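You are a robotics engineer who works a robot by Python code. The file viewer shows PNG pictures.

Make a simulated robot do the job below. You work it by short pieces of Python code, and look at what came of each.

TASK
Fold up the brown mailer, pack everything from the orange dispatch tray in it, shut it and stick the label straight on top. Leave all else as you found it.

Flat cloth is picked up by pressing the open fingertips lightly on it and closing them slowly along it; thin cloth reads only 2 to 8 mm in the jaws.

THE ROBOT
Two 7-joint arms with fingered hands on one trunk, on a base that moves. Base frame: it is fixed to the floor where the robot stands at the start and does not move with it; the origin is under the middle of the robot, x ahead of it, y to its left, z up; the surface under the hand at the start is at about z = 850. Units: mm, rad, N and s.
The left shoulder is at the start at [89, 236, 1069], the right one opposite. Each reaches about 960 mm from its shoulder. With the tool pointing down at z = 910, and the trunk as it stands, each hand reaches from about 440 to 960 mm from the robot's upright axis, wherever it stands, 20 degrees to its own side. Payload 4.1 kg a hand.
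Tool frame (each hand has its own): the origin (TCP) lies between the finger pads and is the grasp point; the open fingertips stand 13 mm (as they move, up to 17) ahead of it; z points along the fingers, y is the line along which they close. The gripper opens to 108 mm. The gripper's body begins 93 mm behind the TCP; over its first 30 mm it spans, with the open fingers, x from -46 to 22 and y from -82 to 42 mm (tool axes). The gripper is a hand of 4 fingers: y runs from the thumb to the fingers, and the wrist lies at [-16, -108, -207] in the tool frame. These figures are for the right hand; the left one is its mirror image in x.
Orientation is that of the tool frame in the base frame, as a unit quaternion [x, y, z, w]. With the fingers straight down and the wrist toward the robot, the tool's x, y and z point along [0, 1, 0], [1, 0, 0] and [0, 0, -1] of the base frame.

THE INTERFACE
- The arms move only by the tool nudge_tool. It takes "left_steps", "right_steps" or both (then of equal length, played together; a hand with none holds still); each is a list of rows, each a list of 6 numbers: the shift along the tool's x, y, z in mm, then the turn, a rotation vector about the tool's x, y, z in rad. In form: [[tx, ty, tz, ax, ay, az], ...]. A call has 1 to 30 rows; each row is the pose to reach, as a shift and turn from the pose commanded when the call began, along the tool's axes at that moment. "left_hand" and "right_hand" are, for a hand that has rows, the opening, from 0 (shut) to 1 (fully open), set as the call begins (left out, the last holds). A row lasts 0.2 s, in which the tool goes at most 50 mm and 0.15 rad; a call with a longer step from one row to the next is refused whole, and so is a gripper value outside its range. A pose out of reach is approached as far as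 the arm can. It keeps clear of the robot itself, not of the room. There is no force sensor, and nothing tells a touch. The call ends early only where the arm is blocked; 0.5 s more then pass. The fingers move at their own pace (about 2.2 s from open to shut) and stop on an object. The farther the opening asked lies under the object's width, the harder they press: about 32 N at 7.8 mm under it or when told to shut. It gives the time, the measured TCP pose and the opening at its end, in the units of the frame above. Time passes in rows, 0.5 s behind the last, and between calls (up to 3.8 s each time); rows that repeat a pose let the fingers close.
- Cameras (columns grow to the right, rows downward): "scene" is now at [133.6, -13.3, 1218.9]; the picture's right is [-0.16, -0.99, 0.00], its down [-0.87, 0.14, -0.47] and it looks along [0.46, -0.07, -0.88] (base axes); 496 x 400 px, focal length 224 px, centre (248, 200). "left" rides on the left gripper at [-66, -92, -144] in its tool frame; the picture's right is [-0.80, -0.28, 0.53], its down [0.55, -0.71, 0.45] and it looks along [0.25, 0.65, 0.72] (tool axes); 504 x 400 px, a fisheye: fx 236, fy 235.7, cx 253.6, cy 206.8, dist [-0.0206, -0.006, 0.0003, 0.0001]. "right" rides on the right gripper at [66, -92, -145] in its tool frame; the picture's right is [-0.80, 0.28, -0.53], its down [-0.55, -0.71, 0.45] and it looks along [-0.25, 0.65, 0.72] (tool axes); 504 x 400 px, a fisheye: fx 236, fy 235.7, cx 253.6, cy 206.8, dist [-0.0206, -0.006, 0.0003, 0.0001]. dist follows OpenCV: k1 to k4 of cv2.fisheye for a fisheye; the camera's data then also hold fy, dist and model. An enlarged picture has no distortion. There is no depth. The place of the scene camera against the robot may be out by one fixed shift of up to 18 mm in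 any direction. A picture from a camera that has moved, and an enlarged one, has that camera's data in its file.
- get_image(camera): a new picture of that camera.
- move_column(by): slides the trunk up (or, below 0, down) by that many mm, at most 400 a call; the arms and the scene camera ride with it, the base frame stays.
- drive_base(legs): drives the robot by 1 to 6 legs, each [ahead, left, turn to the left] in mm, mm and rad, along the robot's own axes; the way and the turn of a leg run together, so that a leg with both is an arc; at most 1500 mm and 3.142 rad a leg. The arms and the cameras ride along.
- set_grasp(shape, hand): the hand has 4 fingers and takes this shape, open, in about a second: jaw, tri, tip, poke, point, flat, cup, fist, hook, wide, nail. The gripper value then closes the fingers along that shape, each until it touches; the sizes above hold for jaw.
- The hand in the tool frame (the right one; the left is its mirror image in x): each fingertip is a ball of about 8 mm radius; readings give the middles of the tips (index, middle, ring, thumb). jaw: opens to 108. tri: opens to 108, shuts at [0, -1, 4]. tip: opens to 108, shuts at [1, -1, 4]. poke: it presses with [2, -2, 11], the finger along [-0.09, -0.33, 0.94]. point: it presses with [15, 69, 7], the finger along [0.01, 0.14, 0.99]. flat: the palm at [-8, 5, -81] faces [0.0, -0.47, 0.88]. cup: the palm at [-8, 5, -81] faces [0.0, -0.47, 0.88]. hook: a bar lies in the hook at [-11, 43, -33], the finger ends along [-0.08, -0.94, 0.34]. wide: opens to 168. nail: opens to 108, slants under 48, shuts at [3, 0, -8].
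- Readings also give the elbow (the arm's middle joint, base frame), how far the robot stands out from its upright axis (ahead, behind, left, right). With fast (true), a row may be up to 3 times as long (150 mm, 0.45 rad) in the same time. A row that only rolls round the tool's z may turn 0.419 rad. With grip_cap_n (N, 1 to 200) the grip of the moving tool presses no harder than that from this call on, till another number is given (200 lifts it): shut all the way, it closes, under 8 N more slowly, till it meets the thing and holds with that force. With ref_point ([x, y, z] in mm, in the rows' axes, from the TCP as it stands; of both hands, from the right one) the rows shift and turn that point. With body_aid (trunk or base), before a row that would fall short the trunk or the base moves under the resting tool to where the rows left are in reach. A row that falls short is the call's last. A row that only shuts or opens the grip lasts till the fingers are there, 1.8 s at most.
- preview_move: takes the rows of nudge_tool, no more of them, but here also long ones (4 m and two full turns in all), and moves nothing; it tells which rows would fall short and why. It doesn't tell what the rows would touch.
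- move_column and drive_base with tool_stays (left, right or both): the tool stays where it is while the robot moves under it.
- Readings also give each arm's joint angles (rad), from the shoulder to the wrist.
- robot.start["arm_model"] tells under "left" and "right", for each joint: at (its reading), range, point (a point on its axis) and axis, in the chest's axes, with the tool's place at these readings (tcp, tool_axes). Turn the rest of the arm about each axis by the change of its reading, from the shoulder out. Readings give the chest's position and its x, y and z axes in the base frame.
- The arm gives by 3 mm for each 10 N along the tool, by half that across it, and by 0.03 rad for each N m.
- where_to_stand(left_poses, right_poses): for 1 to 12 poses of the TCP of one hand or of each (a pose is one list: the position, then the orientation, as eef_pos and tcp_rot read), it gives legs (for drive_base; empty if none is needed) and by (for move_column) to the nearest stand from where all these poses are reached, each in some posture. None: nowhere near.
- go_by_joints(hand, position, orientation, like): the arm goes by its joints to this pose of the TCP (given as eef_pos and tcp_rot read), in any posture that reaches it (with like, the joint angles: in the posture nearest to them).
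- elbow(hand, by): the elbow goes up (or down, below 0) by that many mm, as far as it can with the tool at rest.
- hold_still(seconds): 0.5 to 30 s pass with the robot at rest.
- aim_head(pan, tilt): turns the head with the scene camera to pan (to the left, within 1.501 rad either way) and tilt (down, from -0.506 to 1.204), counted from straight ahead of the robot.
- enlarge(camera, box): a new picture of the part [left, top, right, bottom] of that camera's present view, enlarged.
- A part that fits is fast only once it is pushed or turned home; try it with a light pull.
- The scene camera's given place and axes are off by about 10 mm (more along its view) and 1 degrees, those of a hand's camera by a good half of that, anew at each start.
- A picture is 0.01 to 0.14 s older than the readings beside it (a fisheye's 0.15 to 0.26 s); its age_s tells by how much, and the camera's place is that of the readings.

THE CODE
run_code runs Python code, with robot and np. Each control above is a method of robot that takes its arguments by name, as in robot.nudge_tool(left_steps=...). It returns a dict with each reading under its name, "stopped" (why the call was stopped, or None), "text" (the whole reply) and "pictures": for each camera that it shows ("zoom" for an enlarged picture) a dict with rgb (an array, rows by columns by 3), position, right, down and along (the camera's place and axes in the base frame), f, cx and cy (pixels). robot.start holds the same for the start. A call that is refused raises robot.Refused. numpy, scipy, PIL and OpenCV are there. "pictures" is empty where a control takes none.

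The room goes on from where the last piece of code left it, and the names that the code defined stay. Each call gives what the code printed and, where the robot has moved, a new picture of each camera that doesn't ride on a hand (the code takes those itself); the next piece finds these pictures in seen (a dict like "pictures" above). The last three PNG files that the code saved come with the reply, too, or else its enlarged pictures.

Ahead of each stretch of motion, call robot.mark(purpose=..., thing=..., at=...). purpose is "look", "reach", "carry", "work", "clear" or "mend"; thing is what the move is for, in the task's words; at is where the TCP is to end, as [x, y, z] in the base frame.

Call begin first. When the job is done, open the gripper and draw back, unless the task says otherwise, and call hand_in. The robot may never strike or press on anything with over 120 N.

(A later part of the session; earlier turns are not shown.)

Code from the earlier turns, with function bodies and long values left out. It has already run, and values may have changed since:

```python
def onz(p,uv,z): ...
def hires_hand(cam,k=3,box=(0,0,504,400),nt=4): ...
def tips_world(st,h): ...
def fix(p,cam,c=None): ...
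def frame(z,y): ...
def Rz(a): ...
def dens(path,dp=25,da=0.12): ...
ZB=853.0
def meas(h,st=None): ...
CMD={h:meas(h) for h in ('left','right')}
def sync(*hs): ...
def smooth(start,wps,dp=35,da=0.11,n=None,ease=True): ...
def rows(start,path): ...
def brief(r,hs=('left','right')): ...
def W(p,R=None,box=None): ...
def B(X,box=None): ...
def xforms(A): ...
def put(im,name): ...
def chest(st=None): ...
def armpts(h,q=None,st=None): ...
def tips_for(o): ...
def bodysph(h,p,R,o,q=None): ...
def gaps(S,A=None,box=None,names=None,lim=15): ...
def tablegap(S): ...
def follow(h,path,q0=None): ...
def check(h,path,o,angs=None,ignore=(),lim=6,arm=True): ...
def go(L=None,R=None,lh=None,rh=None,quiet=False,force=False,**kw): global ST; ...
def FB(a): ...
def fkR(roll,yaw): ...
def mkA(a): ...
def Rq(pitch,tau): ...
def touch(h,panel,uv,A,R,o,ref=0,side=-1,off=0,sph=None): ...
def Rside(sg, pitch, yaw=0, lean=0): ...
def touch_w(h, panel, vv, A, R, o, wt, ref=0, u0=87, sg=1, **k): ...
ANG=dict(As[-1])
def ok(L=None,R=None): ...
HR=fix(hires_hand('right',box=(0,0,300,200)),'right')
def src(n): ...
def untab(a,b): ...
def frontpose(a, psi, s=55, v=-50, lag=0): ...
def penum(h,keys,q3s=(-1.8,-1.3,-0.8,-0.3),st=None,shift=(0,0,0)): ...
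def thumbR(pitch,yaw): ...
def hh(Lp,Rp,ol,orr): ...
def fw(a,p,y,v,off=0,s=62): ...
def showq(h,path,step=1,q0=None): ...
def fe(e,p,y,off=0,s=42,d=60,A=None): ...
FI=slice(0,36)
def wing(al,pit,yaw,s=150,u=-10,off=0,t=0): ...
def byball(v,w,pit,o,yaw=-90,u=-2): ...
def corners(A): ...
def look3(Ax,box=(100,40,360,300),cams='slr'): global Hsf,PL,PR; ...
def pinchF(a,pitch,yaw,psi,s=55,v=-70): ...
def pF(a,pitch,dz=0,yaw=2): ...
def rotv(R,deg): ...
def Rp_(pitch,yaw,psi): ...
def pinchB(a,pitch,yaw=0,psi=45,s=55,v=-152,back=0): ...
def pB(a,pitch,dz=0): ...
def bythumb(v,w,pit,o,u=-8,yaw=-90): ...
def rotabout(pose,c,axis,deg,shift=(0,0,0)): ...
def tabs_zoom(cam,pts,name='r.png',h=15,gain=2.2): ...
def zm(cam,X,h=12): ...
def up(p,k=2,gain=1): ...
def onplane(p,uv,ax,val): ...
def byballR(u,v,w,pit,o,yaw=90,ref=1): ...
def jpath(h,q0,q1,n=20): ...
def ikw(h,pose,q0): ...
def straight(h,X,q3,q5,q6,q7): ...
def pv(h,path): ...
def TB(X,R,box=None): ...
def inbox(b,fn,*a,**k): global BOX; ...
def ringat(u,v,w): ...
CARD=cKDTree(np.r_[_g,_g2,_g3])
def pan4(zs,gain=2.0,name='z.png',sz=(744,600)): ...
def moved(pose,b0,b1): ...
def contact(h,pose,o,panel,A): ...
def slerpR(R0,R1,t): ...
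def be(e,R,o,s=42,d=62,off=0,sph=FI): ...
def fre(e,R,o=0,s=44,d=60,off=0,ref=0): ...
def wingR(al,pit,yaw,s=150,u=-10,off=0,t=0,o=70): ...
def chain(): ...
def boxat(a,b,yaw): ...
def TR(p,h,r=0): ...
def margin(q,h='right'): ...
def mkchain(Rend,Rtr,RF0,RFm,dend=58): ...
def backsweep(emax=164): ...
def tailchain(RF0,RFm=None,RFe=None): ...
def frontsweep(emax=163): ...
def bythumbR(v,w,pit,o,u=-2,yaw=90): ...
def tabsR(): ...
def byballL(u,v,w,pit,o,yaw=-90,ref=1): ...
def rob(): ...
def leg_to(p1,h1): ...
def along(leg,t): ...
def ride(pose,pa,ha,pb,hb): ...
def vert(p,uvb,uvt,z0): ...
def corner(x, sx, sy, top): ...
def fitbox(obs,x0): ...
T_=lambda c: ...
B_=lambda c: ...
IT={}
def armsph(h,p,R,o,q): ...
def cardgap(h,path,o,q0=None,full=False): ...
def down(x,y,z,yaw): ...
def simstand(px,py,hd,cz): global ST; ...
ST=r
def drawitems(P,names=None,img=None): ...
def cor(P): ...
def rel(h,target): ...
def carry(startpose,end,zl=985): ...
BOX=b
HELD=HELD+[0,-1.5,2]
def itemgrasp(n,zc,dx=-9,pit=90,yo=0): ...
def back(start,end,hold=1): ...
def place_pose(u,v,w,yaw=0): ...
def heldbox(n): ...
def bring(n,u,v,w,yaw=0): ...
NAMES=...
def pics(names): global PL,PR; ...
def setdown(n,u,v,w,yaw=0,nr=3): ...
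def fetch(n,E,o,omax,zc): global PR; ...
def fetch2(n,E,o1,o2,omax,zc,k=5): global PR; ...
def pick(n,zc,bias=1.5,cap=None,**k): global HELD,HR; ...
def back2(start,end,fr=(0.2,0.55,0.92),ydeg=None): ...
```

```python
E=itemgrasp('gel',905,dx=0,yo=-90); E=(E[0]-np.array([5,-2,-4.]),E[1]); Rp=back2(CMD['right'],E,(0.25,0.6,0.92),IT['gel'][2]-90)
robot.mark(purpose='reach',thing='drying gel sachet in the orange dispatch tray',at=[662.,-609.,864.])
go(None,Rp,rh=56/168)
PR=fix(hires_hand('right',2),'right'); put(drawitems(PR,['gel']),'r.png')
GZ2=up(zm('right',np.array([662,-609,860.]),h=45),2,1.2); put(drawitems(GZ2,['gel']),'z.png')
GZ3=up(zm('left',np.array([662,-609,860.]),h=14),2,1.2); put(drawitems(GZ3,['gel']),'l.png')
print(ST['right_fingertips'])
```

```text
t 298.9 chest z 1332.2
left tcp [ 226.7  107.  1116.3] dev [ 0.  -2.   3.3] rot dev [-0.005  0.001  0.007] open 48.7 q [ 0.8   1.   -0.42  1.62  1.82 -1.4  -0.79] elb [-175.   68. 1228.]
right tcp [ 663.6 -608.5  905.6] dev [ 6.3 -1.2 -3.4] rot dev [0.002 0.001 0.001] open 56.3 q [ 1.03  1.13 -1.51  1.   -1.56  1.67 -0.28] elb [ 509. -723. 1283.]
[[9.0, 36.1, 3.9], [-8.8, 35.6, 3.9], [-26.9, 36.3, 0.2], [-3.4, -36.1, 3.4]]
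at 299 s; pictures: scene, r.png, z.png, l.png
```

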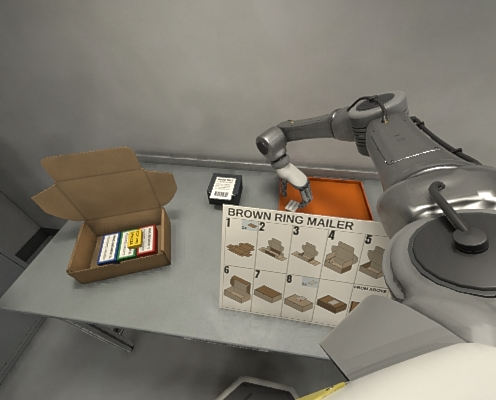

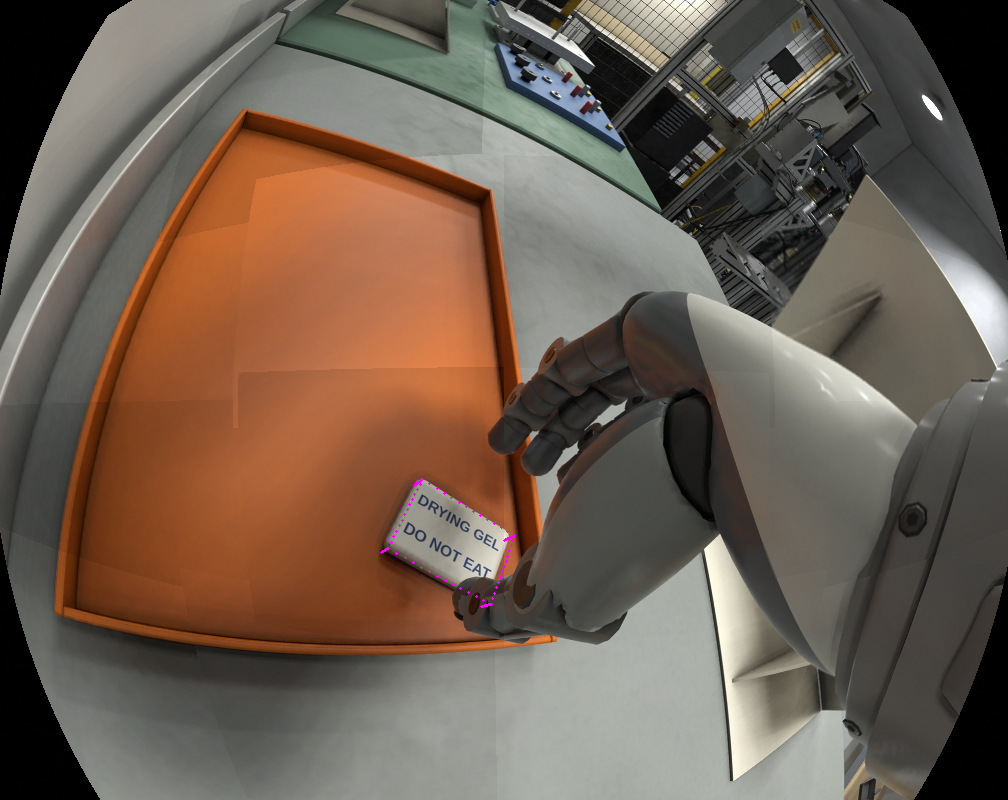

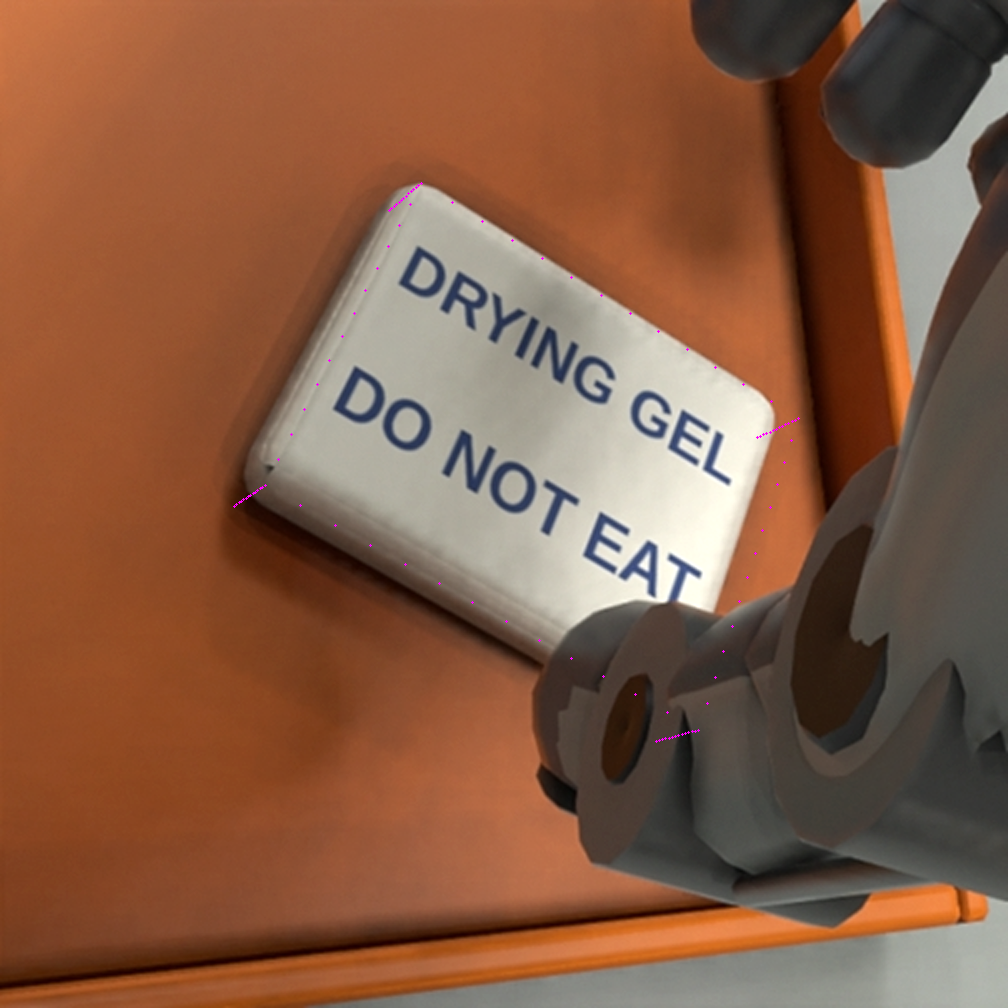

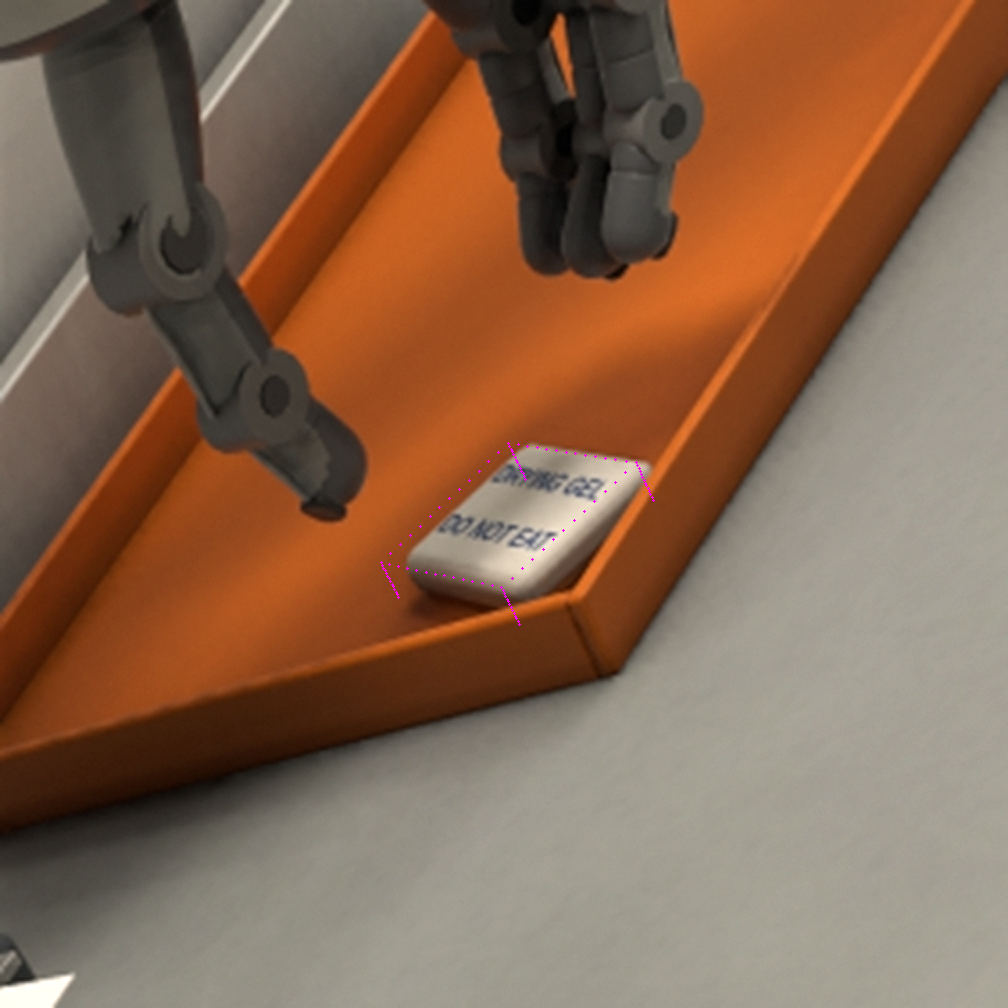

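```python
print('rim inner',onz(GZ2,(790,300),854.5).round(1),onz(GZ2,(820,490),854.5).round(1))
print('gel corners',[onz(GZ2,uv,859.5).round(1).tolist() for uv in [(408,172),(786,408),(236,483)]])
c=(onz(GZ2,(786,408),859.5)+onz(GZ2,(236,483),859.5))/2; d=onz(GZ2,(408,172),859.5)-onz(GZ2,(786,408),859.5); print(c.round(1),np.degrees(np.arctan2(d[1],d[0])))
IT['gel'][:2]=c[:2]; IT['gel'][2]=np.degrees(np.arctan2(d[1],d[0])); IT['gel'][5]=854.5
T=itemgrasp('gel',866,dx=-9,yo=-90); print((T[0]+np.array(ST['right_fingertips'])@T[1].T).round(1))
```

```text
rim inner [ 621.3 -630.2  854.5] [ 621.  -605.8  854.5]
gel corners [[676.3, -642.3, 859.5], [627.9, -614.8, 859.5], [697.2, -607.2, 859.5]]
[ 662.6 -611.   859.5] -29.586165207411
[[ 660.4 -651.3  862.1]
 [ 645.2 -642.   862.1]
 [ 629.1 -633.7  865.8]
 [ 685.3 -582.3  862.6]]
at 299 s; pictures: none, as the robot has not moved
```

```python
T=itemgrasp('gel',866,dx=-14,yo=-90); G=rel('right',T)
go(None,[(G[0]+[0,0,20],G[1]),(G[0]+[0,0,5],G[1]),(G[0]-[0,0,0.7],G[1])],rh=51/168,quiet=True); print('descent error',(meas('right')[0]-T[0]).round(1),tips_world(ST,'right').round(1))
G=CMD['right']
go(None,[G]*3,rh=0,grip_cap_n=9,quiet=True); print(ST['right_opening'],tips_world(ST,'right').round(1))
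x=IT['gel']; pm,Rm=meas('right'); HELD=Rm.T@(np.array([x[0],x[1],x[5]])-pm); HELD[1]=0; HR=Rm.T@Rz(x[2])
robot.mark(purpose='carry',thing=NAMES['gel'],at=[float(x) for x in W((0,38,50))])
go(None,[(G[0]+[0,0,z],G[1]) for z in (6,15,27)]); print(ST['right_fingertips'])
GZ3=up(zm('left',np.array([662,-609,880.]),h=14),2,1.2); put(GZ3['rgb'],'l.png')
GZ2=up(zm('right',np.array([662,-609,885.]),h=55),2,1.2); put(GZ2['rgb'],'z.png')
```

```text
descent error [-0.4 -0.4  0.6] [[ 666.3 -650.9  862.3]
 [ 650.7 -642.6  862.5]
 [ 633.9 -633.9  867.2]
 [ 688.4 -588.1  863.7]]
37.2 [[ 669.2 -644.   861.4]
 [ 654.5 -633.7  862.8]
 [ 640.4 -623.6  866. ]
 [ 687.2 -592.   863.8]]
t 302.1 chest z 1331.5
left tcp [ 226.7  107.1 1116.3] dev [ 0.  -1.9  3.3] rot dev [-0.005  0.001  0.007] open 48.7 q [ 0.8   1.   -0.42  1.62  1.82 -1.4  -0.79] elb [-177.   70. 1229.]
right tcp [ 672.7 -619.   892.1] dev [ 4.3 -2.4 -3.6] rot dev [0.004 0.001 0.001] open 33.8 q [ 1.01  1.11 -1.51  0.94 -1.57  1.65 -0.33] elb [ 508. -721. 1274.]
[[7.4, 24.2, 5.2], [-9.7, 23.3, 3.9], [-27.1, 21.6, 0.3], [-2.2, -25.5, 2.7]]
at 302 s; pictures: scene, l.png, z.png
```

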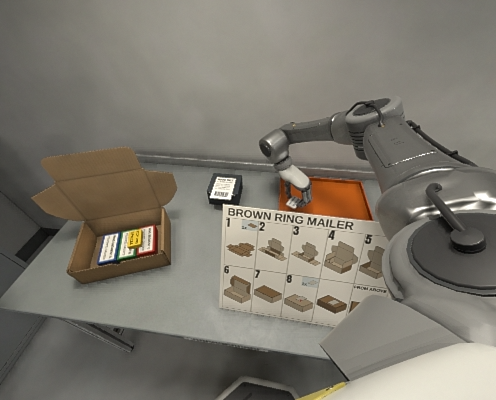

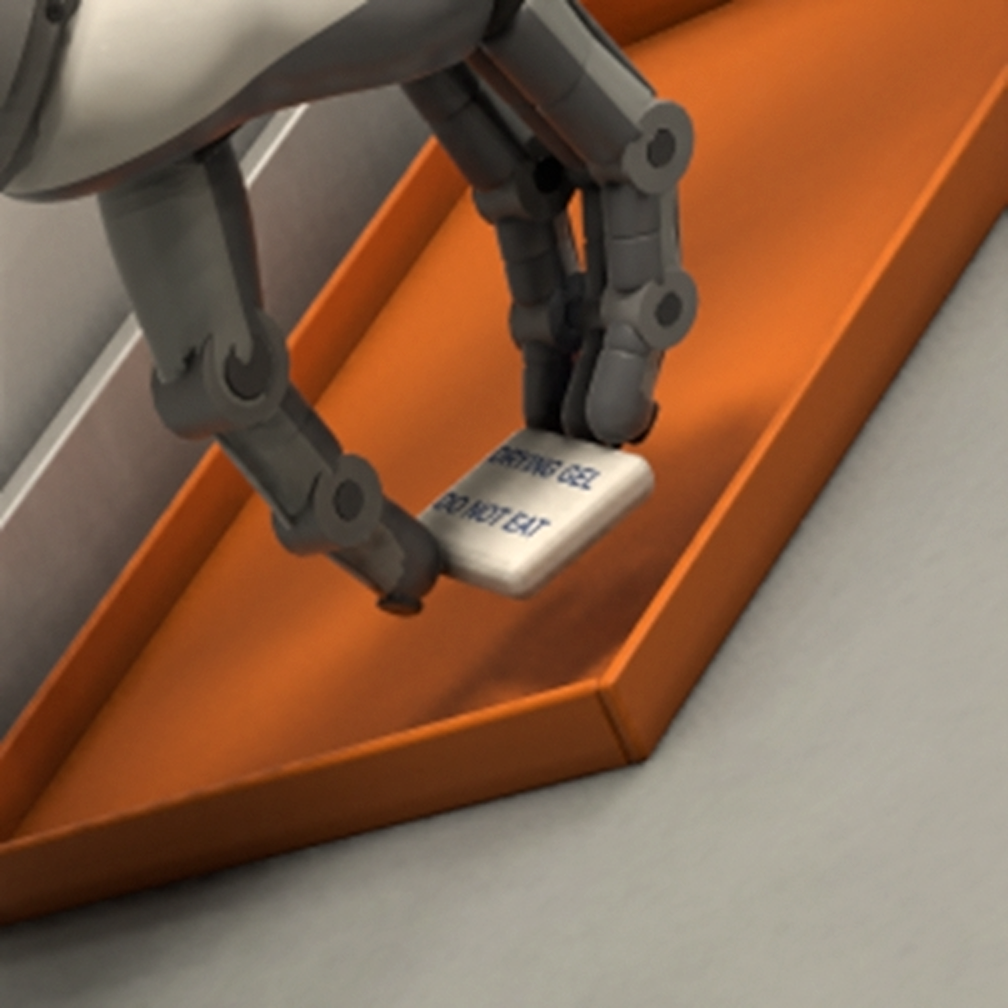

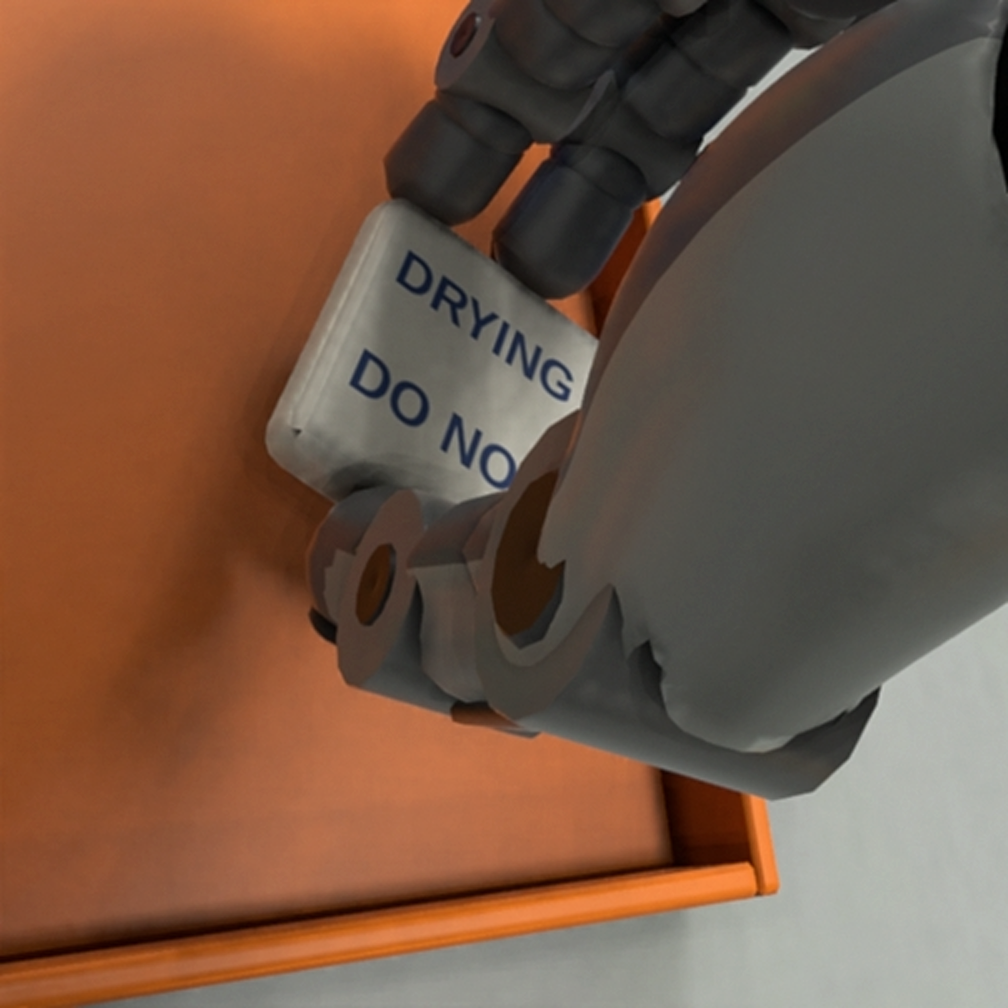

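```python
end=place_pose(1,41,50,90); mid=place_pose(1,36,112,90); s=CMD['right']; p=s[0]
y0=np.degrees(np.arctan2(s[1][1,1],s[1][0,1])); y1=np.degrees(np.arctan2(end[1][1,1],end[1][0,1])); print(y0,y1); f=lambda t: thumbR(90,y0+(y1-y0)*t)
Rp=smooth(s,[(p+[-8,35,62],f(0.08)),(np.array([615,-440,1020.]),f(0.36)),(np.array([480,-260,1030.]),f(0.72)),(mid[0],f(0.98)),end],dp=38,da=0.125)
gp=cardgap('right',Rp,50); print(len(Rp),ok(R=Rp),gp.min()); check('right',Rp,40,lim=25); hh([CMD['left']],Rp[-5:],50,40); assert gp.min()>35
go(None,Rp); IT['gel']=heldbox('gel'); print(B(IT['gel'][[0,1,5]]).round(1)); pics(list(IT))
```

```text
-119.58616520741101 18.664735548508094
24 OK 79.0
right 24 rows; tight: {} | q end [ 1.53  0.1  -1.82  0.83 -1.99  1.07 -1.45] elbow y -712.0 -342.0
hand-hand [78. 50. 35. 46. 55.]
t 307.4 chest z 1331.4
left tcp [ 227.3  108.9 1117.1] dev [ 0.6 -0.1  4.1] rot dev [-0.006 -0.001  0.007] open 48.7 q [ 0.8   1.   -0.42  1.63  1.82 -1.4  -0.79] elb [-176.   67. 1227.]
right tcp [416.1 -14.3 914.6] dev [ 5.8 -0.2 -0.6] rot dev [0.004 0.002 0.005] open 34.2 q [ 1.43  0.16 -1.59  0.89 -2.21  1.18 -1.5 ] elb [ 378. -363. 1276.]
[ 6.5 39.  49.3]
at 307 s; pictures: scene, r.png, l.png
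```

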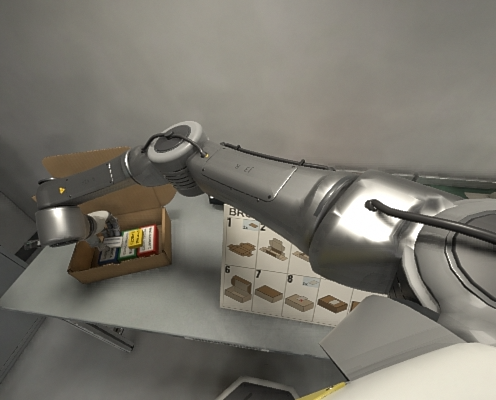

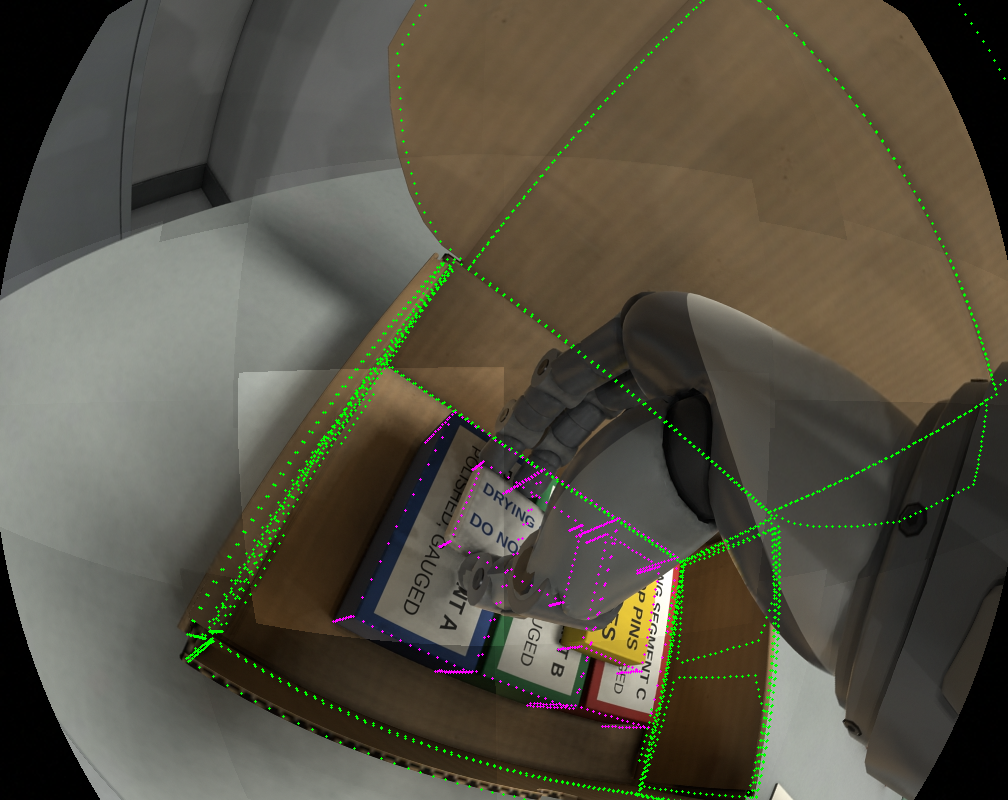

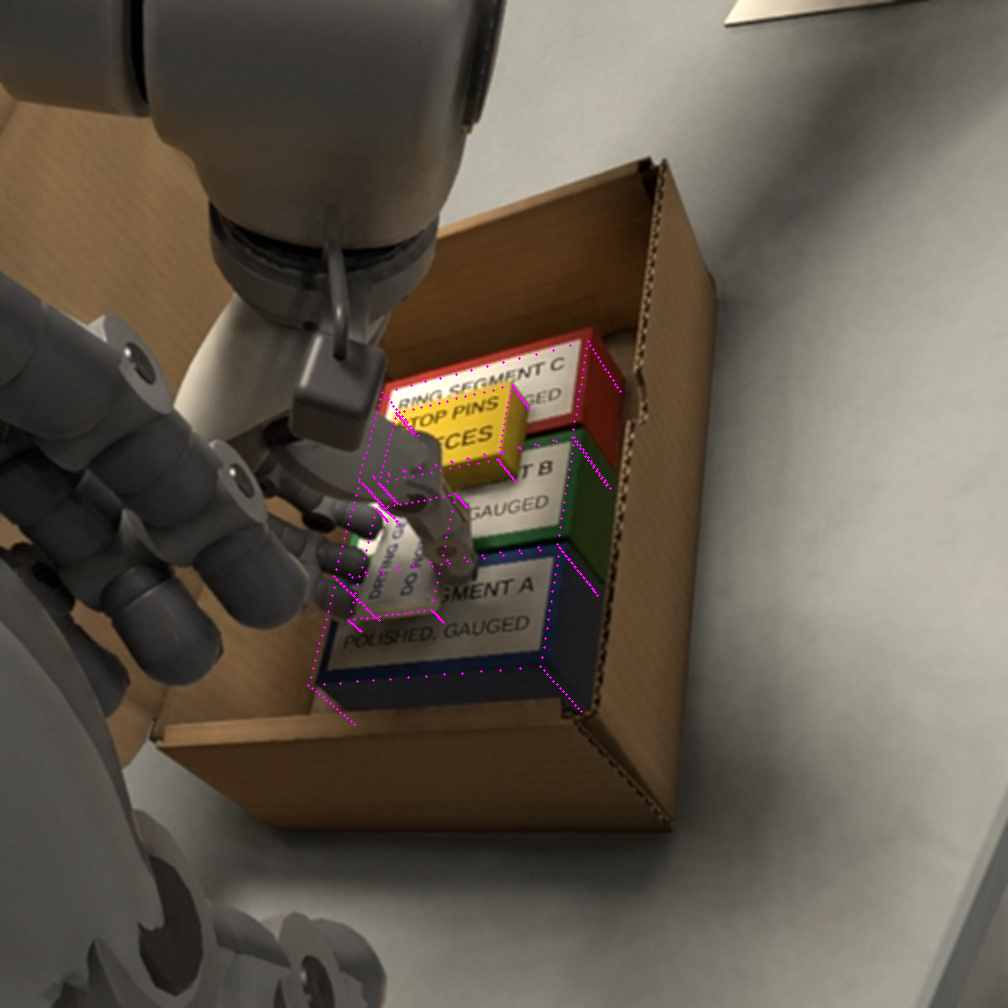

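```python
setdown('gel',3,39,34.5,yaw=90,nr=2); IT['gel'][5]=ZB+36.5
print(B(tips_world(ST,'right')).round(1))
ANG.update(back=84.5,lid=5.5,fL=8.5,fR=0.5,tuck=0.)
def lidA(g,fR=None,fL=None,tuck=None,back=None):
    """g: lid's tilt forward from the vertical"""
    b=np.interp(g,[0,22],[84.5,90.5]) if back is None else back
    A=dict(ANG,back=float(b),lid=float(90+g-b))
    for k,v in (('fR',fR),('fL',fL),('tuck',tuck)):
        if v is not None: A[k]=v
    return A
TILT=40
def flapR(g,f,s=110,d=42,back=0,n=0,b=None):
    T=xforms(lidA(g,fR=f,back=b))['fR']; t=np.radians(TILT)
    R=frame([-np.cos(t),np.sin(t),0],[0,0,-1]); p=np.array([169.5+s,-117-d,-0.7-n])-R[:,2]*back
    return W((T@np.r_[p,1])[:3],T[:3,:3]@R)
for g,f in [(0,0),(-3,45),(-3,93),(20,93),(38,93)]:
    P=flapR(g,f); A=lidA(g,fR=f); T=xforms(A)['fR']
    tp=B(P[0]+tips_for(4)@P[1].T); print(g,f,B(P[0]).round(),(Rz(-BOX[1])@P[1])[:,2].round(2),gaps(bodysph('right',*P,8),A,lim=25))
print('tips on flap (s,d)',(((tp-T[:3,3])@T[:3,:3])[:,:2]*[1,-1]-[169.5,117]).round())
for tk in (0,30,55,65,75): print('tuck',tk,gaps(bodysph('right',*flapR(38,93),8),lidA(38,fR=93,tuck=tk),names=['tuck'],lim=60))
RLf=Rp_(90,0,-42)
def flapL(g,f,s=108,d=56,off=0,R=None,o=46): return W(*touch('left','fL',(169.5+s,117+d),lidA(g,fL=f),RLf if R is None else R,o,ref=1,off=off,sph=FI))
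for g,f in [(0,8),(-3,30),(-3,55),(-3,75),(-3,93),(20,93),(38,93)]:
    P=flapL(g,f); A=lidA(g,fL=f); S=bodysph('left',*P,46); print(g,f,B(P[0]).round(),contact('left',P,46,'fL',A),gaps(S,A,lim=20),'thumb',gaps(S[36:47],A,names=['fL'],lim=40))
```

```text
gel down at [ 3.  40.  40.2]
[[ 26.   63.3  49. ]
 [ 25.8  43.9  49.3]
 [ 22.1  26.4  52.6]
 [-22.6  51.5  49.6]]
0 0 [  95. -159.  191.] [-0.    0.64 -0.77] {'lid': (24.9, 0), 'fR': (0.6, 36)}
-3 45 [  71. -147.  193.] [ 0.41  0.45 -0.79] {'lid': (24.9, 0), 'fR': (0.6, 36)}
-3 93 [  59. -115.  193.] [ 0.6  -0.03 -0.8 ] {'lid': (24.9, 0), 'fR': (0.6, 36)}
20 93 [  10. -115.  171.] [ 0.87 -0.03 -0.5 ] {'lid': (24.9, 0), 'fR': (0.6, 36)}
38 93 [ -14. -115.  143.] [ 0.98 -0.03 -0.21] {'lid': (24.9, 0), 'fR': (0.6, 36), 'sR': (22.9, 24), 'pR': (22.6, 24), 'tR': (22.7, 24)}
tips on flap (s,d) [[112.  32.]
 [100.  47.]
 [ 92.  63.]
 [108.  40.]]
tuck 0 {'tuck': (56.3, 39)}
tuck 30 {'tuck': (28.3, 62)}
tuck 55 {'tuck': (23.0, 46)}
tuck 65 {'tuck': (11.9, 46)}
tuck 75 {'tuck': (1.4, 45)}
0 8 [ 67. 169. 199.] (0, array([290., 159.]), -0.0) {'fL': (-0.0, 0)} thumb {}
-3 30 [ 57. 169. 200.] (0, array([290., 161.]), -0.0) {'fL': (-0.0, 0)} thumb {'fL': (30.1, 0)}
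-3 55 [ 36. 162. 201.] (0, array([290., 165.]), -0.0) {'fL': (-0.0, 0)} thumb {'fL': (25.3, 0)}
-3 75 [ 22. 149. 202.] (0, array([290., 170.]), -0.0) {'fL': (-0.0, 0)} thumb {'fL': (30.9, 0)}
-3 93 [ 13. 133. 202.] (0, array([290., 174.]), 0.0) {'fL': (0.0, 0)} thumb {'fL': (39.4, 0)}
20 93 [-34. 133. 173.] (0, array([289., 169.]), 0.0) {'fL': (0.0, 0)} thumb {'fL': (34.2, 0)}
38 93 [-56. 133. 141.] (0, array([287., 166.]), -0.0) {'fL': (-0.0, 0)} thumb {'fL': (27.4, 0)}
at 308 s; pictures: scene
```

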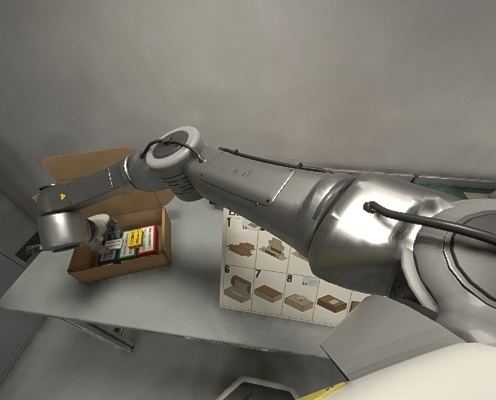

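```python
def chestpose():
    c,A=chest(); return np.array([c[0],c[1],0.]),np.degrees(np.arctan2(A[1,0],A[0,0]))
def lidpt(g,s,n,v,b=None):
    T=xforms(lidA(g,back=b))['lid']; return (T@np.array([169.5+s,v,-0.7-n,1]))[:3]
def thumbL(g,beta,r,pit,v=35,o=46,off=9.7,b=None):
    bt=np.radians(beta); s=169.5+r*np.cos(bt)+off*np.sin(bt); n=-r*np.sin(bt)+off*np.cos(bt)
    R=thumbR(pit,0); return W(lidpt(g,s,n,v,b)-R@(tips_for(o)[3]*[-1,1,1]),R)
tuckseq=[(38,0,62,84),(38,15,60,83),(38,30,58,82),(38,45,55,81),(38,60,51,80),(38,76,46,81),(38,92,40,84),(39,107,33,90),(48,108,32,88),(60,108,32,76),(72,108,32,64)]
for g,bt,r_,pit in tuckseq:
    P=thumbL(g,bt,r_,pit); A=lidA(g,fR=89,fL=89,tuck=bt); S=bodysph('left',*P,46)
    print(g,bt,B(P[0]).round(),gaps(S,A,lim=16),'fingers-lid',gaps(S[:36],A,names=['lid'],lim=60))
def chains():
    Rp=[W((40,-215,250),Rp_(90,0,TILT)),flapR(0,0,back=60),flapR(0,0),flapR(-3,45),flapR(-3,93),flapR(20,93),flapR(38,93),flapR(38,93,back=110)]
    Lp=[W((40,250,260),RLf),flapL(0,8),flapL(-3,55),flapL(-3,93),flapL(38,93),W((-40,140,290),Rp_(86,0,-20))]+[thumbL(*k) for k in (tuckseq[0],tuckseq[4],tuckseq[7],tuckseq[10])]+[W((-85,20,100),thumbR(75,0))]
    return Lp,Rp
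Lc,Rc=chains(); pa,ha=chestpose()
for dist,lat,hd in ((590,0,18.6),(640,0,18.6),(620,-40,18.6),(620,-70,24)):
    pn=BOX[0]*[1,1,0]-Rz(hd)@np.array([dist,-lat,0]); inv=lambda P: ride(P,pn,hd,pa,ha)
    print(dist,lat,hd,pn.round(),'L:',pv('left',[inv(P) for P in Lc])[:120],'| R:',pv('right',[W((0,40,150),thumbR(90,0))]+[inv(P) for P in Rc])[:120])
```

```text
38 0 [-18.  32. 276.] {'tuck': (-0.1, 36)} fingers-lid {'lid': (58.1, 0)}
38 15 [-30.  32. 266.] {'tuck': (-0.1, 36)} fingers-lid {'lid': (44.4, 0)}
38 30 [-38.  32. 253.] {'tuck': (-0.1, 36)} fingers-lid {'lid': (30.3, 0)}
38 45 [-42.  32. 239.] {'tuck': (-0.1, 36)} fingers-lid {'lid': (16.6, 0)}
38 60 [-40.  32. 226.] {'lid': (5.6, 0), 'tuck': (-0.1, 36)} fingers-lid {'lid': (5.6, 0)}
38 76 [-34.  32. 213.] {'lid': (1.5, 0), 'tuck': (-0.1, 36)} fingers-lid {'lid': (1.5, 0)}
38 92 [-25.  32. 203.] {'lid': (1.8, 0), 'tuck': (-0.1, 36)} fingers-lid {'lid': (1.8, 0)}
39 107 [-16.  32. 195.] {'lid': (3.2, 0), 'tuck': (-0.1, 36)} fingers-lid {'lid': (3.2, 0)}
48 108 [-31.  32. 174.] {'lid': (-1.0, 0), 'tuck': (-0.1, 36)} fingers-lid {'lid': (-1.0, 0)}
60 108 [-48.  32. 148.] {'lid': (-1.0, 0), 'tuck': (-0.1, 36)} fingers-lid {'lid': (-1.0, 0)}
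72 108 [-58.  32. 118.] {'front': (13.9, 36), 'lid': (-1.0, 0), 'tuck': (-0.1, 36)} fingers-lid {'lid': (-1.0, 0)}
590 0 18.6 [-132. -255.    0.] L: left hand would fall short: row 4, 6, 7, 8, 9, 10 (row 4: the arm would meet the other arm; short by 6.0 mm and 0.0 rad; | R: every row is in reach
640 0 18.6 [-180. -271.    0.] L: left hand would fall short: row 6, 7, 8, 9, 10, 11 (row 6: the arm would meet the other arm; short by 100.0 mm and 0.279 | R: every row is in reach
620 -40 18.6 [-148. -302.    0.] L: left hand would fall short: row 7, 8, 9, 10, 11 (row 7: the arm would meet the other arm; short by 77.0 mm and 0.279 rad | R: every row is in reach
620 -70 24 [-111. -383.    0.] L: left hand would fall short: row 7, 8, 9, 10, 11 (row 7: the arm would meet the other arm; short by 46.0 mm and 0.157 rad | R: every row is in reach
at 308 s; pictures: scene
```

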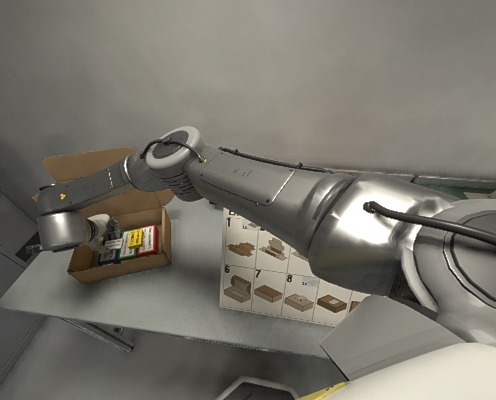

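```python
def pv2(Lp,Rp):
    return robot.preview_move(left_steps=rows(CMD['left'],Lp),right_steps=rows(CMD['right'],Rp))['text'].split('\n')[0][:330]
Rout=W((-150,-230,230),flapR(38,93)[1]*0+Rz(-BOX[1])@flapR(38,93)[1])
Lt=[Lc[0],Lc[0],Lc[1],Lc[2],Lc[3],Lc[4],Lc[5],Lc[6],Lc[7],Lc[7],Lc[7],Lc[8],Lc[9],Lc[10]]
Rt=[Rc[0],Rc[1],Rc[2],Rc[3],Rc[4],Rc[6],Rc[6],Rc[6],Rc[6],Rc[7],Rout,Rout,Rout,Rout]
for dist,lat,hd in ((590,0,18.6),(640,0,18.6),(620,-40,18.6),(620,-70,24)):
    pn=BOX[0]*[1,1,0]-Rz(hd)@np.array([dist,-lat,0]); inv=lambda P: ride(P,pn,hd,pa,ha)
    print(dist,lat,hd,pn.round(),pv2([CMD['left']]+[inv(P) for P in Lt],[W((0,40,150),thumbR(90,0))]+[inv(P) for P in Rt]))
def withstand(pn,hd,fn,cz=None):
    global ST
    S0=ST; ST=dict(ST); A0=np.array(S0['chest axes']); Q=Rz(hd-ha); ST['chest position']=[pn[0],pn[1],cz or S0['chest position'][2]]; ST['chest axes']=(A0@Q.T).tolist()
    try: return fn()
    finally: ST=S0
pn=BOX[0]*[1,1,0]-Rz(18.6)@np.array([620,20,0]); hd=18.6
def sim():
    P=dens([ride(W((0,40,150),thumbR(90,0)),pa,ha,pn,hd)]+Rt,50,0.2); g,qs=cardgap('right',P,30,full=True); print('card',g.tolist()); 
    for i in range(0,len(P),4): print(B(P[i][0]).round(),qs[i][0].round(1),armpts('right',qs[i][0])[2][3].round())
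    hh(Lt,Rt,46,8)
withstand(pn,hd,sim)
```

```text
590 0 18.6 [-132. -255.    0.] left hand would fall short: row 13 (row 13: the arm would meet the other arm; short by 41.0 mm and 0.175 rad; another posture of the arm reaches the last pose; with body_aid the robot looks for a place from which the rows are in reach)
640 0 18.6 [-180. -271.    0.] right hand would fall short: row 11, 12, 13 (row 11: the arm would meet the other arm; short by 74.0 mm and 0.0 rad; another posture of the arm reaches the last pose; with body_aid the robot looks for a place from which the rows are in reach)
620 -40 18.6 [-148. -302.    0.] left hand would fall short: row 13 (row 13: the arm would meet the other arm; short by 41.0 mm and 0.175 rad; another posture of the arm reaches the last pose; with body_aid the robot looks for a place from which the rows are in reach)
620 -70 24 [-111. -383.    0.] left hand would fall short: row 13 (row 13: the arm would meet the other arm; short by 40.0 mm and 0.175 rad; another posture of the arm reaches the last pose; with body_aid the robot looks for a place from which the rows are in reach)
card [175.0, 174.0, 174.0, 164.0, 119.0, 95.0, 91.0, 102.0, 85.0, 71.0, 59.0, 60.0, 64.0, 85.0, 115.0, 141.0, 153.0, 159.0, 170.0, 184.0, 174.0, 166.0, 158.0, 152.0, 152.0, 152.0, 152.0, 140.0, 131.0, 125.0, 90.0, 60.0, 36.0, 36.0, 36.0, 36.0]
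[ 83.  41. 150.] [ 1.5  0.3 -1.5  1.1 -2.2  1.3 -1.5] [ 354. -321. 1328.]
[  54. -130.  217.] [ 1.4  1.  -1.5  1.7 -2.1  0.7 -1.6] [ 367. -598. 1372.]
[  95. -198.  237.] [ 1.   1.1 -1.   1.4 -1.5  0.6 -2.5] [ 330. -663. 1267.]
[  83. -153.  192.] [ 1.1  1.  -1.2  1.7 -2.4  0.8 -1.3] [ 349. -630. 1282.]
[  66. -134.  193.] [ 1.6  0.7 -1.7  1.7 -2.4  1.4 -0.2] [ 385. -468. 1392.]
[  40. -115.  181.] [ 1.7  0.3 -2.   1.5 -2.   1.6  0.4] [ 355. -330. 1403.]
[ -14. -115.  143.] [ 1.7  0.  -2.3  1.5 -2.2  1.8  1.1] [ 307. -241. 1330.]
[ -86. -112.  158.] [ 1.8 -0.1 -2.3  1.7 -2.   1.8  1.4] [ 275. -203. 1347.]
[-150. -230.  230.] [ 1.9  0.  -2.5  2.2 -2.   1.8  1.7] [ 288. -221. 1399.]
hand-hand [430. 414. 293. 269. 105.  73. 102. -38. -45. -40.   5.  40.  24.  12.]
at 308 s; pictures: scene
```

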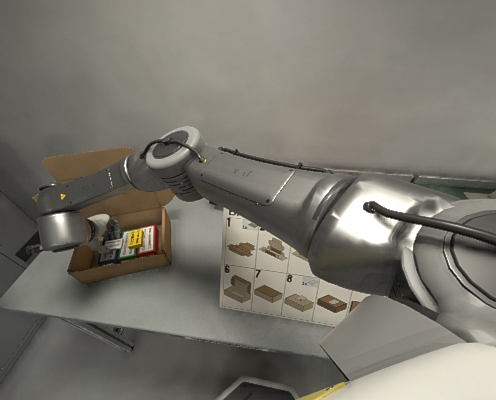

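```python
def flapP(g,f,s=110,d=42,back=0,n=0,b=None):   # left hand pinches the left flap
    T=xforms(lidA(g,fL=f,back=b))['fL']; t=np.radians(TILT)
    R=frame([-np.cos(t),-np.sin(t),0],[0,0,-1]); p=np.array([169.5+s,117+d,-0.7-n])-R[:,2]*back
    return W((T@np.r_[p,1])[:3],T[:3,:3]@R)
RRf=Rp_(90,0,40)
def flapS(g,f,s=108,d=62,off=0,R=None,o=46,b=None): return W(*touch('right','fR',(169.5+s,-117-d),lidA(g,fR=f,back=b),RRf if R is None else R,o,ref=1,off=off,sph=FI))
def thumbT(g,beta,r,pit,v=-10,o=46,off=9.7,b=None):
    bt=np.radians(beta); s=169.5+r*np.cos(bt)+off*np.sin(bt); n=-r*np.sin(bt)+off*np.cos(bt)
    R=thumbR(pit,0); return W(lidpt(g,s,n,v,b)-R@tips_for(o)[3],R)
Lout=W((-120,260,190),Rz(-BOX[1])@flapP(38,93)[1])
Lt=[W((30,250,270),Rp_(90,0,-TILT)),flapP(0,8,back=60),flapP(0,8),flapP(-3,50),flapP(-3,93),flapP(38,93),flapP(38,93),flapP(38,93),flapP(38,93),flapP(38,93,back=100),Lout,Lout,Lout,Lout]
Rt=[W((30,-225,240),RRf),flapS(0,0,off=12),flapS(0,0),flapS(-3,50),flapS(-3,93),flapS(38,93),W((-40,-140,290),Rp_(86,0,20))]+[thumbT(*k) for k in (tuckseq[0],tuckseq[4],tuckseq[4],tuckseq[4],tuckseq[7],tuckseq[10])]+[W((-85,0,100),thumbR(75,0))]
for dist,lat,hd in ((590,0,18.6),(640,0,18.6),(620,-40,18.6),(620,-70,24),(640,40,18.6)):
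    pn=BOX[0]*[1,1,0]-Rz(hd)@np.array([dist,-lat,0]); inv=lambda P: ride(P,pn,hd,pa,ha)
    print(dist,lat,hd,pn.round(),pv2([CMD['left']]+[inv(P) for P in Lt],[W((0,40,150),thumbR(90,0))]+[inv(P) for P in Rt]))
hd=18.6; pn=BOX[0]*[1,1,0]-Rz(hd)@np.array([620,0,0])
def sim():
    P=dens([ride(W((0,40,150),thumbR(90,0)),pa,ha,pn,hd)]+Rt,50,0.2); g,qs=cardgap('right',P,46,full=True); print('card',g.min())
    for i in range(0,len(P),5): print('R',B(P[i][0]).round(),qs[i][0].round(1),armpts('right',qs[i][0])[2][3].round())
    P=dens([ride(CMD['left'],pa,ha,pn,hd)]+Lt,50,0.2); qs=follow('left',P)
    for i in range(0,len(P),4): print('L',B(P[i][0]).round(),qs[i][0].round(1),armpts('left',qs[i][0])[2][3].round(),round(qs[i][1]),tablegap(bodysph('left',*P[i],8,qs[i][0])))
    hh([ride(CMD['left'],pa,ha,pn,hd)]+Lt,[ride(W((0,40,150),thumbR(90,0)),pa,ha,pn,hd)]+Rt,8,46)
withstand(pn,hd,sim)
```

```text
590 0 18.6 [-132. -255.    0.] every row is in reach
640 0 18.6 [-180. -271.    0.] every row is in reach
620 -40 18.6 [-148. -302.    0.] every row is in reach
620 -70 24 [-111. -383.    0.] every row is in reach
640 40 18.6 [-192. -233.    0.] every row is in reach
card -5.0
R [ 83.  61. 150.] [ 1.5  0.3 -1.5  1.1 -2.2  1.3 -1.5] [ 348. -302. 1328.]
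R [  45. -143.  214.] [ 1.4  1.1 -1.5  1.7 -2.   0.6 -1.7] [ 347. -612. 1376.]
R [  73. -174.  199.] [ 0.9  1.1 -1.   1.5 -1.5  0.5 -2.5] [ 314. -653. 1249.]
R [ -55. -135.  176.] [ 0.8  1.2 -1.   2.  -2.2  0.7 -1.8] [ 287. -692. 1249.]
R [-26. -52. 281.] [ 1.4  0.9 -1.2  2.  -2.3  1.4 -1.7] [ 374. -528. 1350.]
R [-40.  -7. 226.] [ 1.8  0.6 -1.8  1.9 -2.3  1.3 -1.2] [ 362. -399. 1457.]
R [-85.  -0. 100.] [ 1.8  0.3 -2.1  1.9 -2.5  1.3 -0.6] [ 331. -275. 1411.]
L [ 30. 287. 260.] [ 0.8  1.  -0.4  1.6  1.8 -1.4 -0.8] [ -21.  328. 1226.] 0 (248.1, 36)
L [ 30. 268. 265.] [ 0.7  1.1 -0.4  1.8  1.7 -1.1 -0. ] [ -69.  339. 1212.] 0 (250.1, 24)
L [ 30. 250. 270.] [ 0.5  1.1 -0.5  2.   1.2 -0.9  1. ] [-104.  340. 1196.] 0 (245.2, 24)
L [ 89. 159. 191.] [ 0.6  0.8 -0.6  1.8  0.7 -0.9  1.3] [ -26.  275. 1120.] 0 (166.6, 24)
L [ 69. 144. 193.] [ 0.6  0.5 -0.7  1.9 -0.  -1.6  2. ] [   8.  180. 1050.] 0 (168.7, 24)
L [ 59. 115. 193.] [ 0.6 -0.2 -0.3  1.4 -0.9 -1.8  2.1] [  71.  -64. 1034.] 0 (150.1, 75)
L [-14. 115. 143.] [ 0.1 -0.1 -0.5  1.5 -1.4 -1.3  2.9] [-95. -66. 959.] 0 (57.2, 68)
L [-63. 113. 153.] [-0.  -0.1 -0.6  1.7 -1.4 -1.4  2.8] [-133.  -70.  953.] 0 (70.0, 68)
L [-118.  223.  183.] [-0.2 -0.1 -0.5  2.  -1.4 -1.1  2.7] [-222.  -73.  954.] 0 (132.6, 68)
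L [-120.  260.  190.] [-0.3 -0.1 -0.4  2.1 -1.3 -1.   2.6] [-230.  -85.  957.] 0 (145.9, 68)
hand-hand [ 51. 441. 339. 298. 258.  67. 115. 141.  65.  22.  78.  92. 121.  45.  41.]
at 308 s; pictures: scene
```

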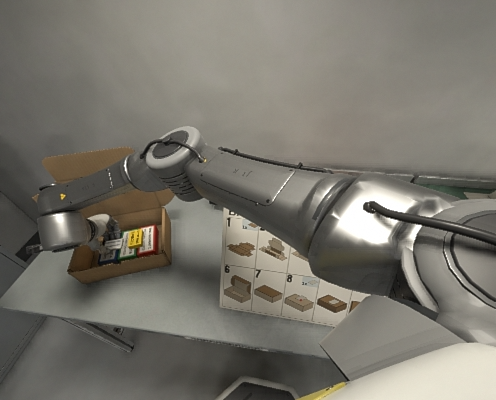

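```python
RRf=Rp_(90,0,18)
for g,f in [(0,0),(-3,30),(-3,55),(-3,75),(-3,93),(20,93),(38,93)]:
    P=flapS(g,f,d=66); A=lidA(g,fR=f); S=bodysph('right',*P,46); print(g,f,B(P[0]).round(),contact('right',P,46,'fR',A),gaps(S,A,lim=20),'thumb',gaps(S[36:47],A,names=['fR'],lim=40))
hd=18.6; pn=BOX[0]*[1,1,0]-Rz(hd)@np.array([620,0,0]); inv=lambda P: ride(P,pn,hd,pa,ha)
Rpre=W((35,-200,262),RRf); Lpre=W((35,250,275),Rp_(90,0,-TILT))
print(B(inv(Rpre)[0]).round(),B(inv(Lpre)[0]).round(),inv(Lpre)[0].round())
s=CMD['right']; Rb=Rz(-BOX[1])@s[1]
Rp=[s]+smooth(s,[(s[0]+[0,0,55],s[1]),W((-8,-20,170),Rb),inv(Rpre)],dp=42)
Lp=smooth(CMD['left'],[inv(Lpre)],n=len(Rp),da=0.15)
print(len(Rp),ok(Lp,Rp)); check('right',Rp,50,lim=25); print(cardgap('right',Rp,50).min()); hh(Lp,Rp,46,50)
def rob(): return chestpose()
leg=leg_to(pn,hd); print(leg)
qR=follow('right',Rp)[-1][0]; qL=follow('left',Lp)[-1][0]; SR=armsph('right',*Rp[-1],50,qR); SL=armsph('left',*Lp[-1],50,qL)
for t in np.linspace(0,1,6):
    p,h=along(leg,t); f=lambda S: np.c_[p+(S[:,:3]-pa)@Rz(h-ha).T,S[:,3]]
    print(round(t,1),'card',round((CARD.query(f(SR)[:,:3])[0]-SR[:,3]).min()),gaps(f(SR),lim=40),gaps(f(SL),lim=40))
```

```text
0 0 [  73. -175.  196.] (12, array([ 277., -183.]), 0.0) {'fR': (0.0, 12)} thumb {}
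-3 30 [  53. -175.  197.] (0, array([ 283., -167.]), -0.0) {'fR': (-0.0, 0)} thumb {'fR': (32.1, 0)}
-3 55 [  30. -166.  198.] (0, array([ 283., -173.]), -0.0) {'fR': (-0.0, 0)} thumb {'fR': (32.5, 0)}
-3 75 [  13. -152.  199.] (0, array([ 283., -179.]), 0.0) {'fR': (0.0, 0)} thumb {}
-3 93 [   3. -132.  200.] (0, array([ 283., -184.]), 0.0) {'fR': (0.0, 0)} thumb {}
20 93 [ -44. -133.  167.] (0, array([ 283., -182.]), -0.0) {'fR': (-0.0, 0)} thumb {}
38 93 [ -64. -133.  132.] (0, array([ 282., -180.]), 0.0) {'lid': (19.5, 9), 'fR': (0.0, 0)} thumb {'fR': (36.5, 1)}
[  52. -220.  262.] [-115.  198.  275.] [ 255.   84. 1128.]
12 OK
right 12 rows; tight: {'tuck': (24.5, 6, 8), 'fR': (25.0, 14, 8)} | q end [ 1.53  1.23 -1.64  1.72 -1.8   0.63 -2.03] elbow y -699.0 -353.0
106.0
hand-hand [ 63.  51.  36.  59.  98. 139. 188. 243. 300. 354. 399. 414.]
[63.344892744120564, 271.38447212686634, -0.3794255443181197]
0.0 card 141 {'fR': (36.2, 12)} {}
0.2 card 139 {'fR': (36.6, 12)} {}
0.4 card 138 {'fR': (37.2, 12)} {}
0.6 card 134 {'fR': (37.8, 12)} {}
0.8 card 131 {'fR': (38.4, 0)} {}
1.0 card 129 {'fR': (38.9, 0)} {}
at 308 s; pictures: scene
```

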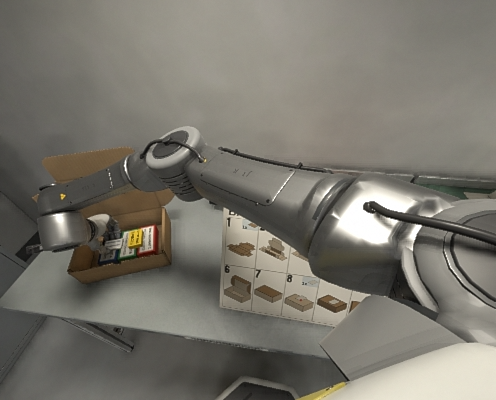

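```python
robot.mark(purpose='reach',thing='side flaps of the mailer lid',at=[float(x) for x in Rpre[0]])
go(Lp,Rp,lh=40/108,rh=47/168,grip_cap_n=200)
before={h:meas(h) for h in CMD}; pa,ha=chestpose()
r=robot.drive_base(legs=[leg_to(pn,hd)]); ST=r; print(r['stopped'],r['chest position'],r['robot x, y, heading'])
r=robot.aim_head(pan=0.0,tilt=0.8); ST=r
sync(); brief(r); print(B(CMD['left'][0]).round(),B(CMD['right'][0]).round())
look3(ANG,(130,60,370,300),cams='slr')
```

```text
t 311.7 chest z 1331.4
left tcp [ 254.1   82.7 1130. ] dev [-0.4 -1.8  2. ] rot dev [-0.01   0.002  0.007] open 39.1 q [ 0.54  1.08 -0.43  2.01  1.2  -0.94  1.05] elb [-252.   50. 1196.]
right tcp [ 550.6 -262.5 1113. ] dev [ 4.6 -4.1 -2. ] rot dev [ 0.004 -0.001 -0.004] open 45.8 q [ 1.43  1.25 -1.5   1.74 -1.83  0.7  -2.05] elb [ 510. -718. 1404.]
None [-157.1, -275.6, 1331.0] [-159.4, -276.9, 0.334]
left tcp [ 378.7  178.3 1130.3] dev [0. 0. 0.] rot dev [0. 0. 0.] open 39.1 q [ 0.55  1.08 -0.43  2.01  1.2  -0.94  1.05] elb [-104.  331. 1194.]
right tcp [ 527.8 -252.4 1113.2] dev [0. 0. 0.] rot dev [0. 0. 0.] open 45.8 q [ 1.43  1.25 -1.5   1.74 -1.82  0.69 -2.06] elb [ 330. -658. 1402.]
[ 32. 247. 277.] [  36. -208.  260.]
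at 315 s; pictures: scene, s.png, l.png, r.png
```

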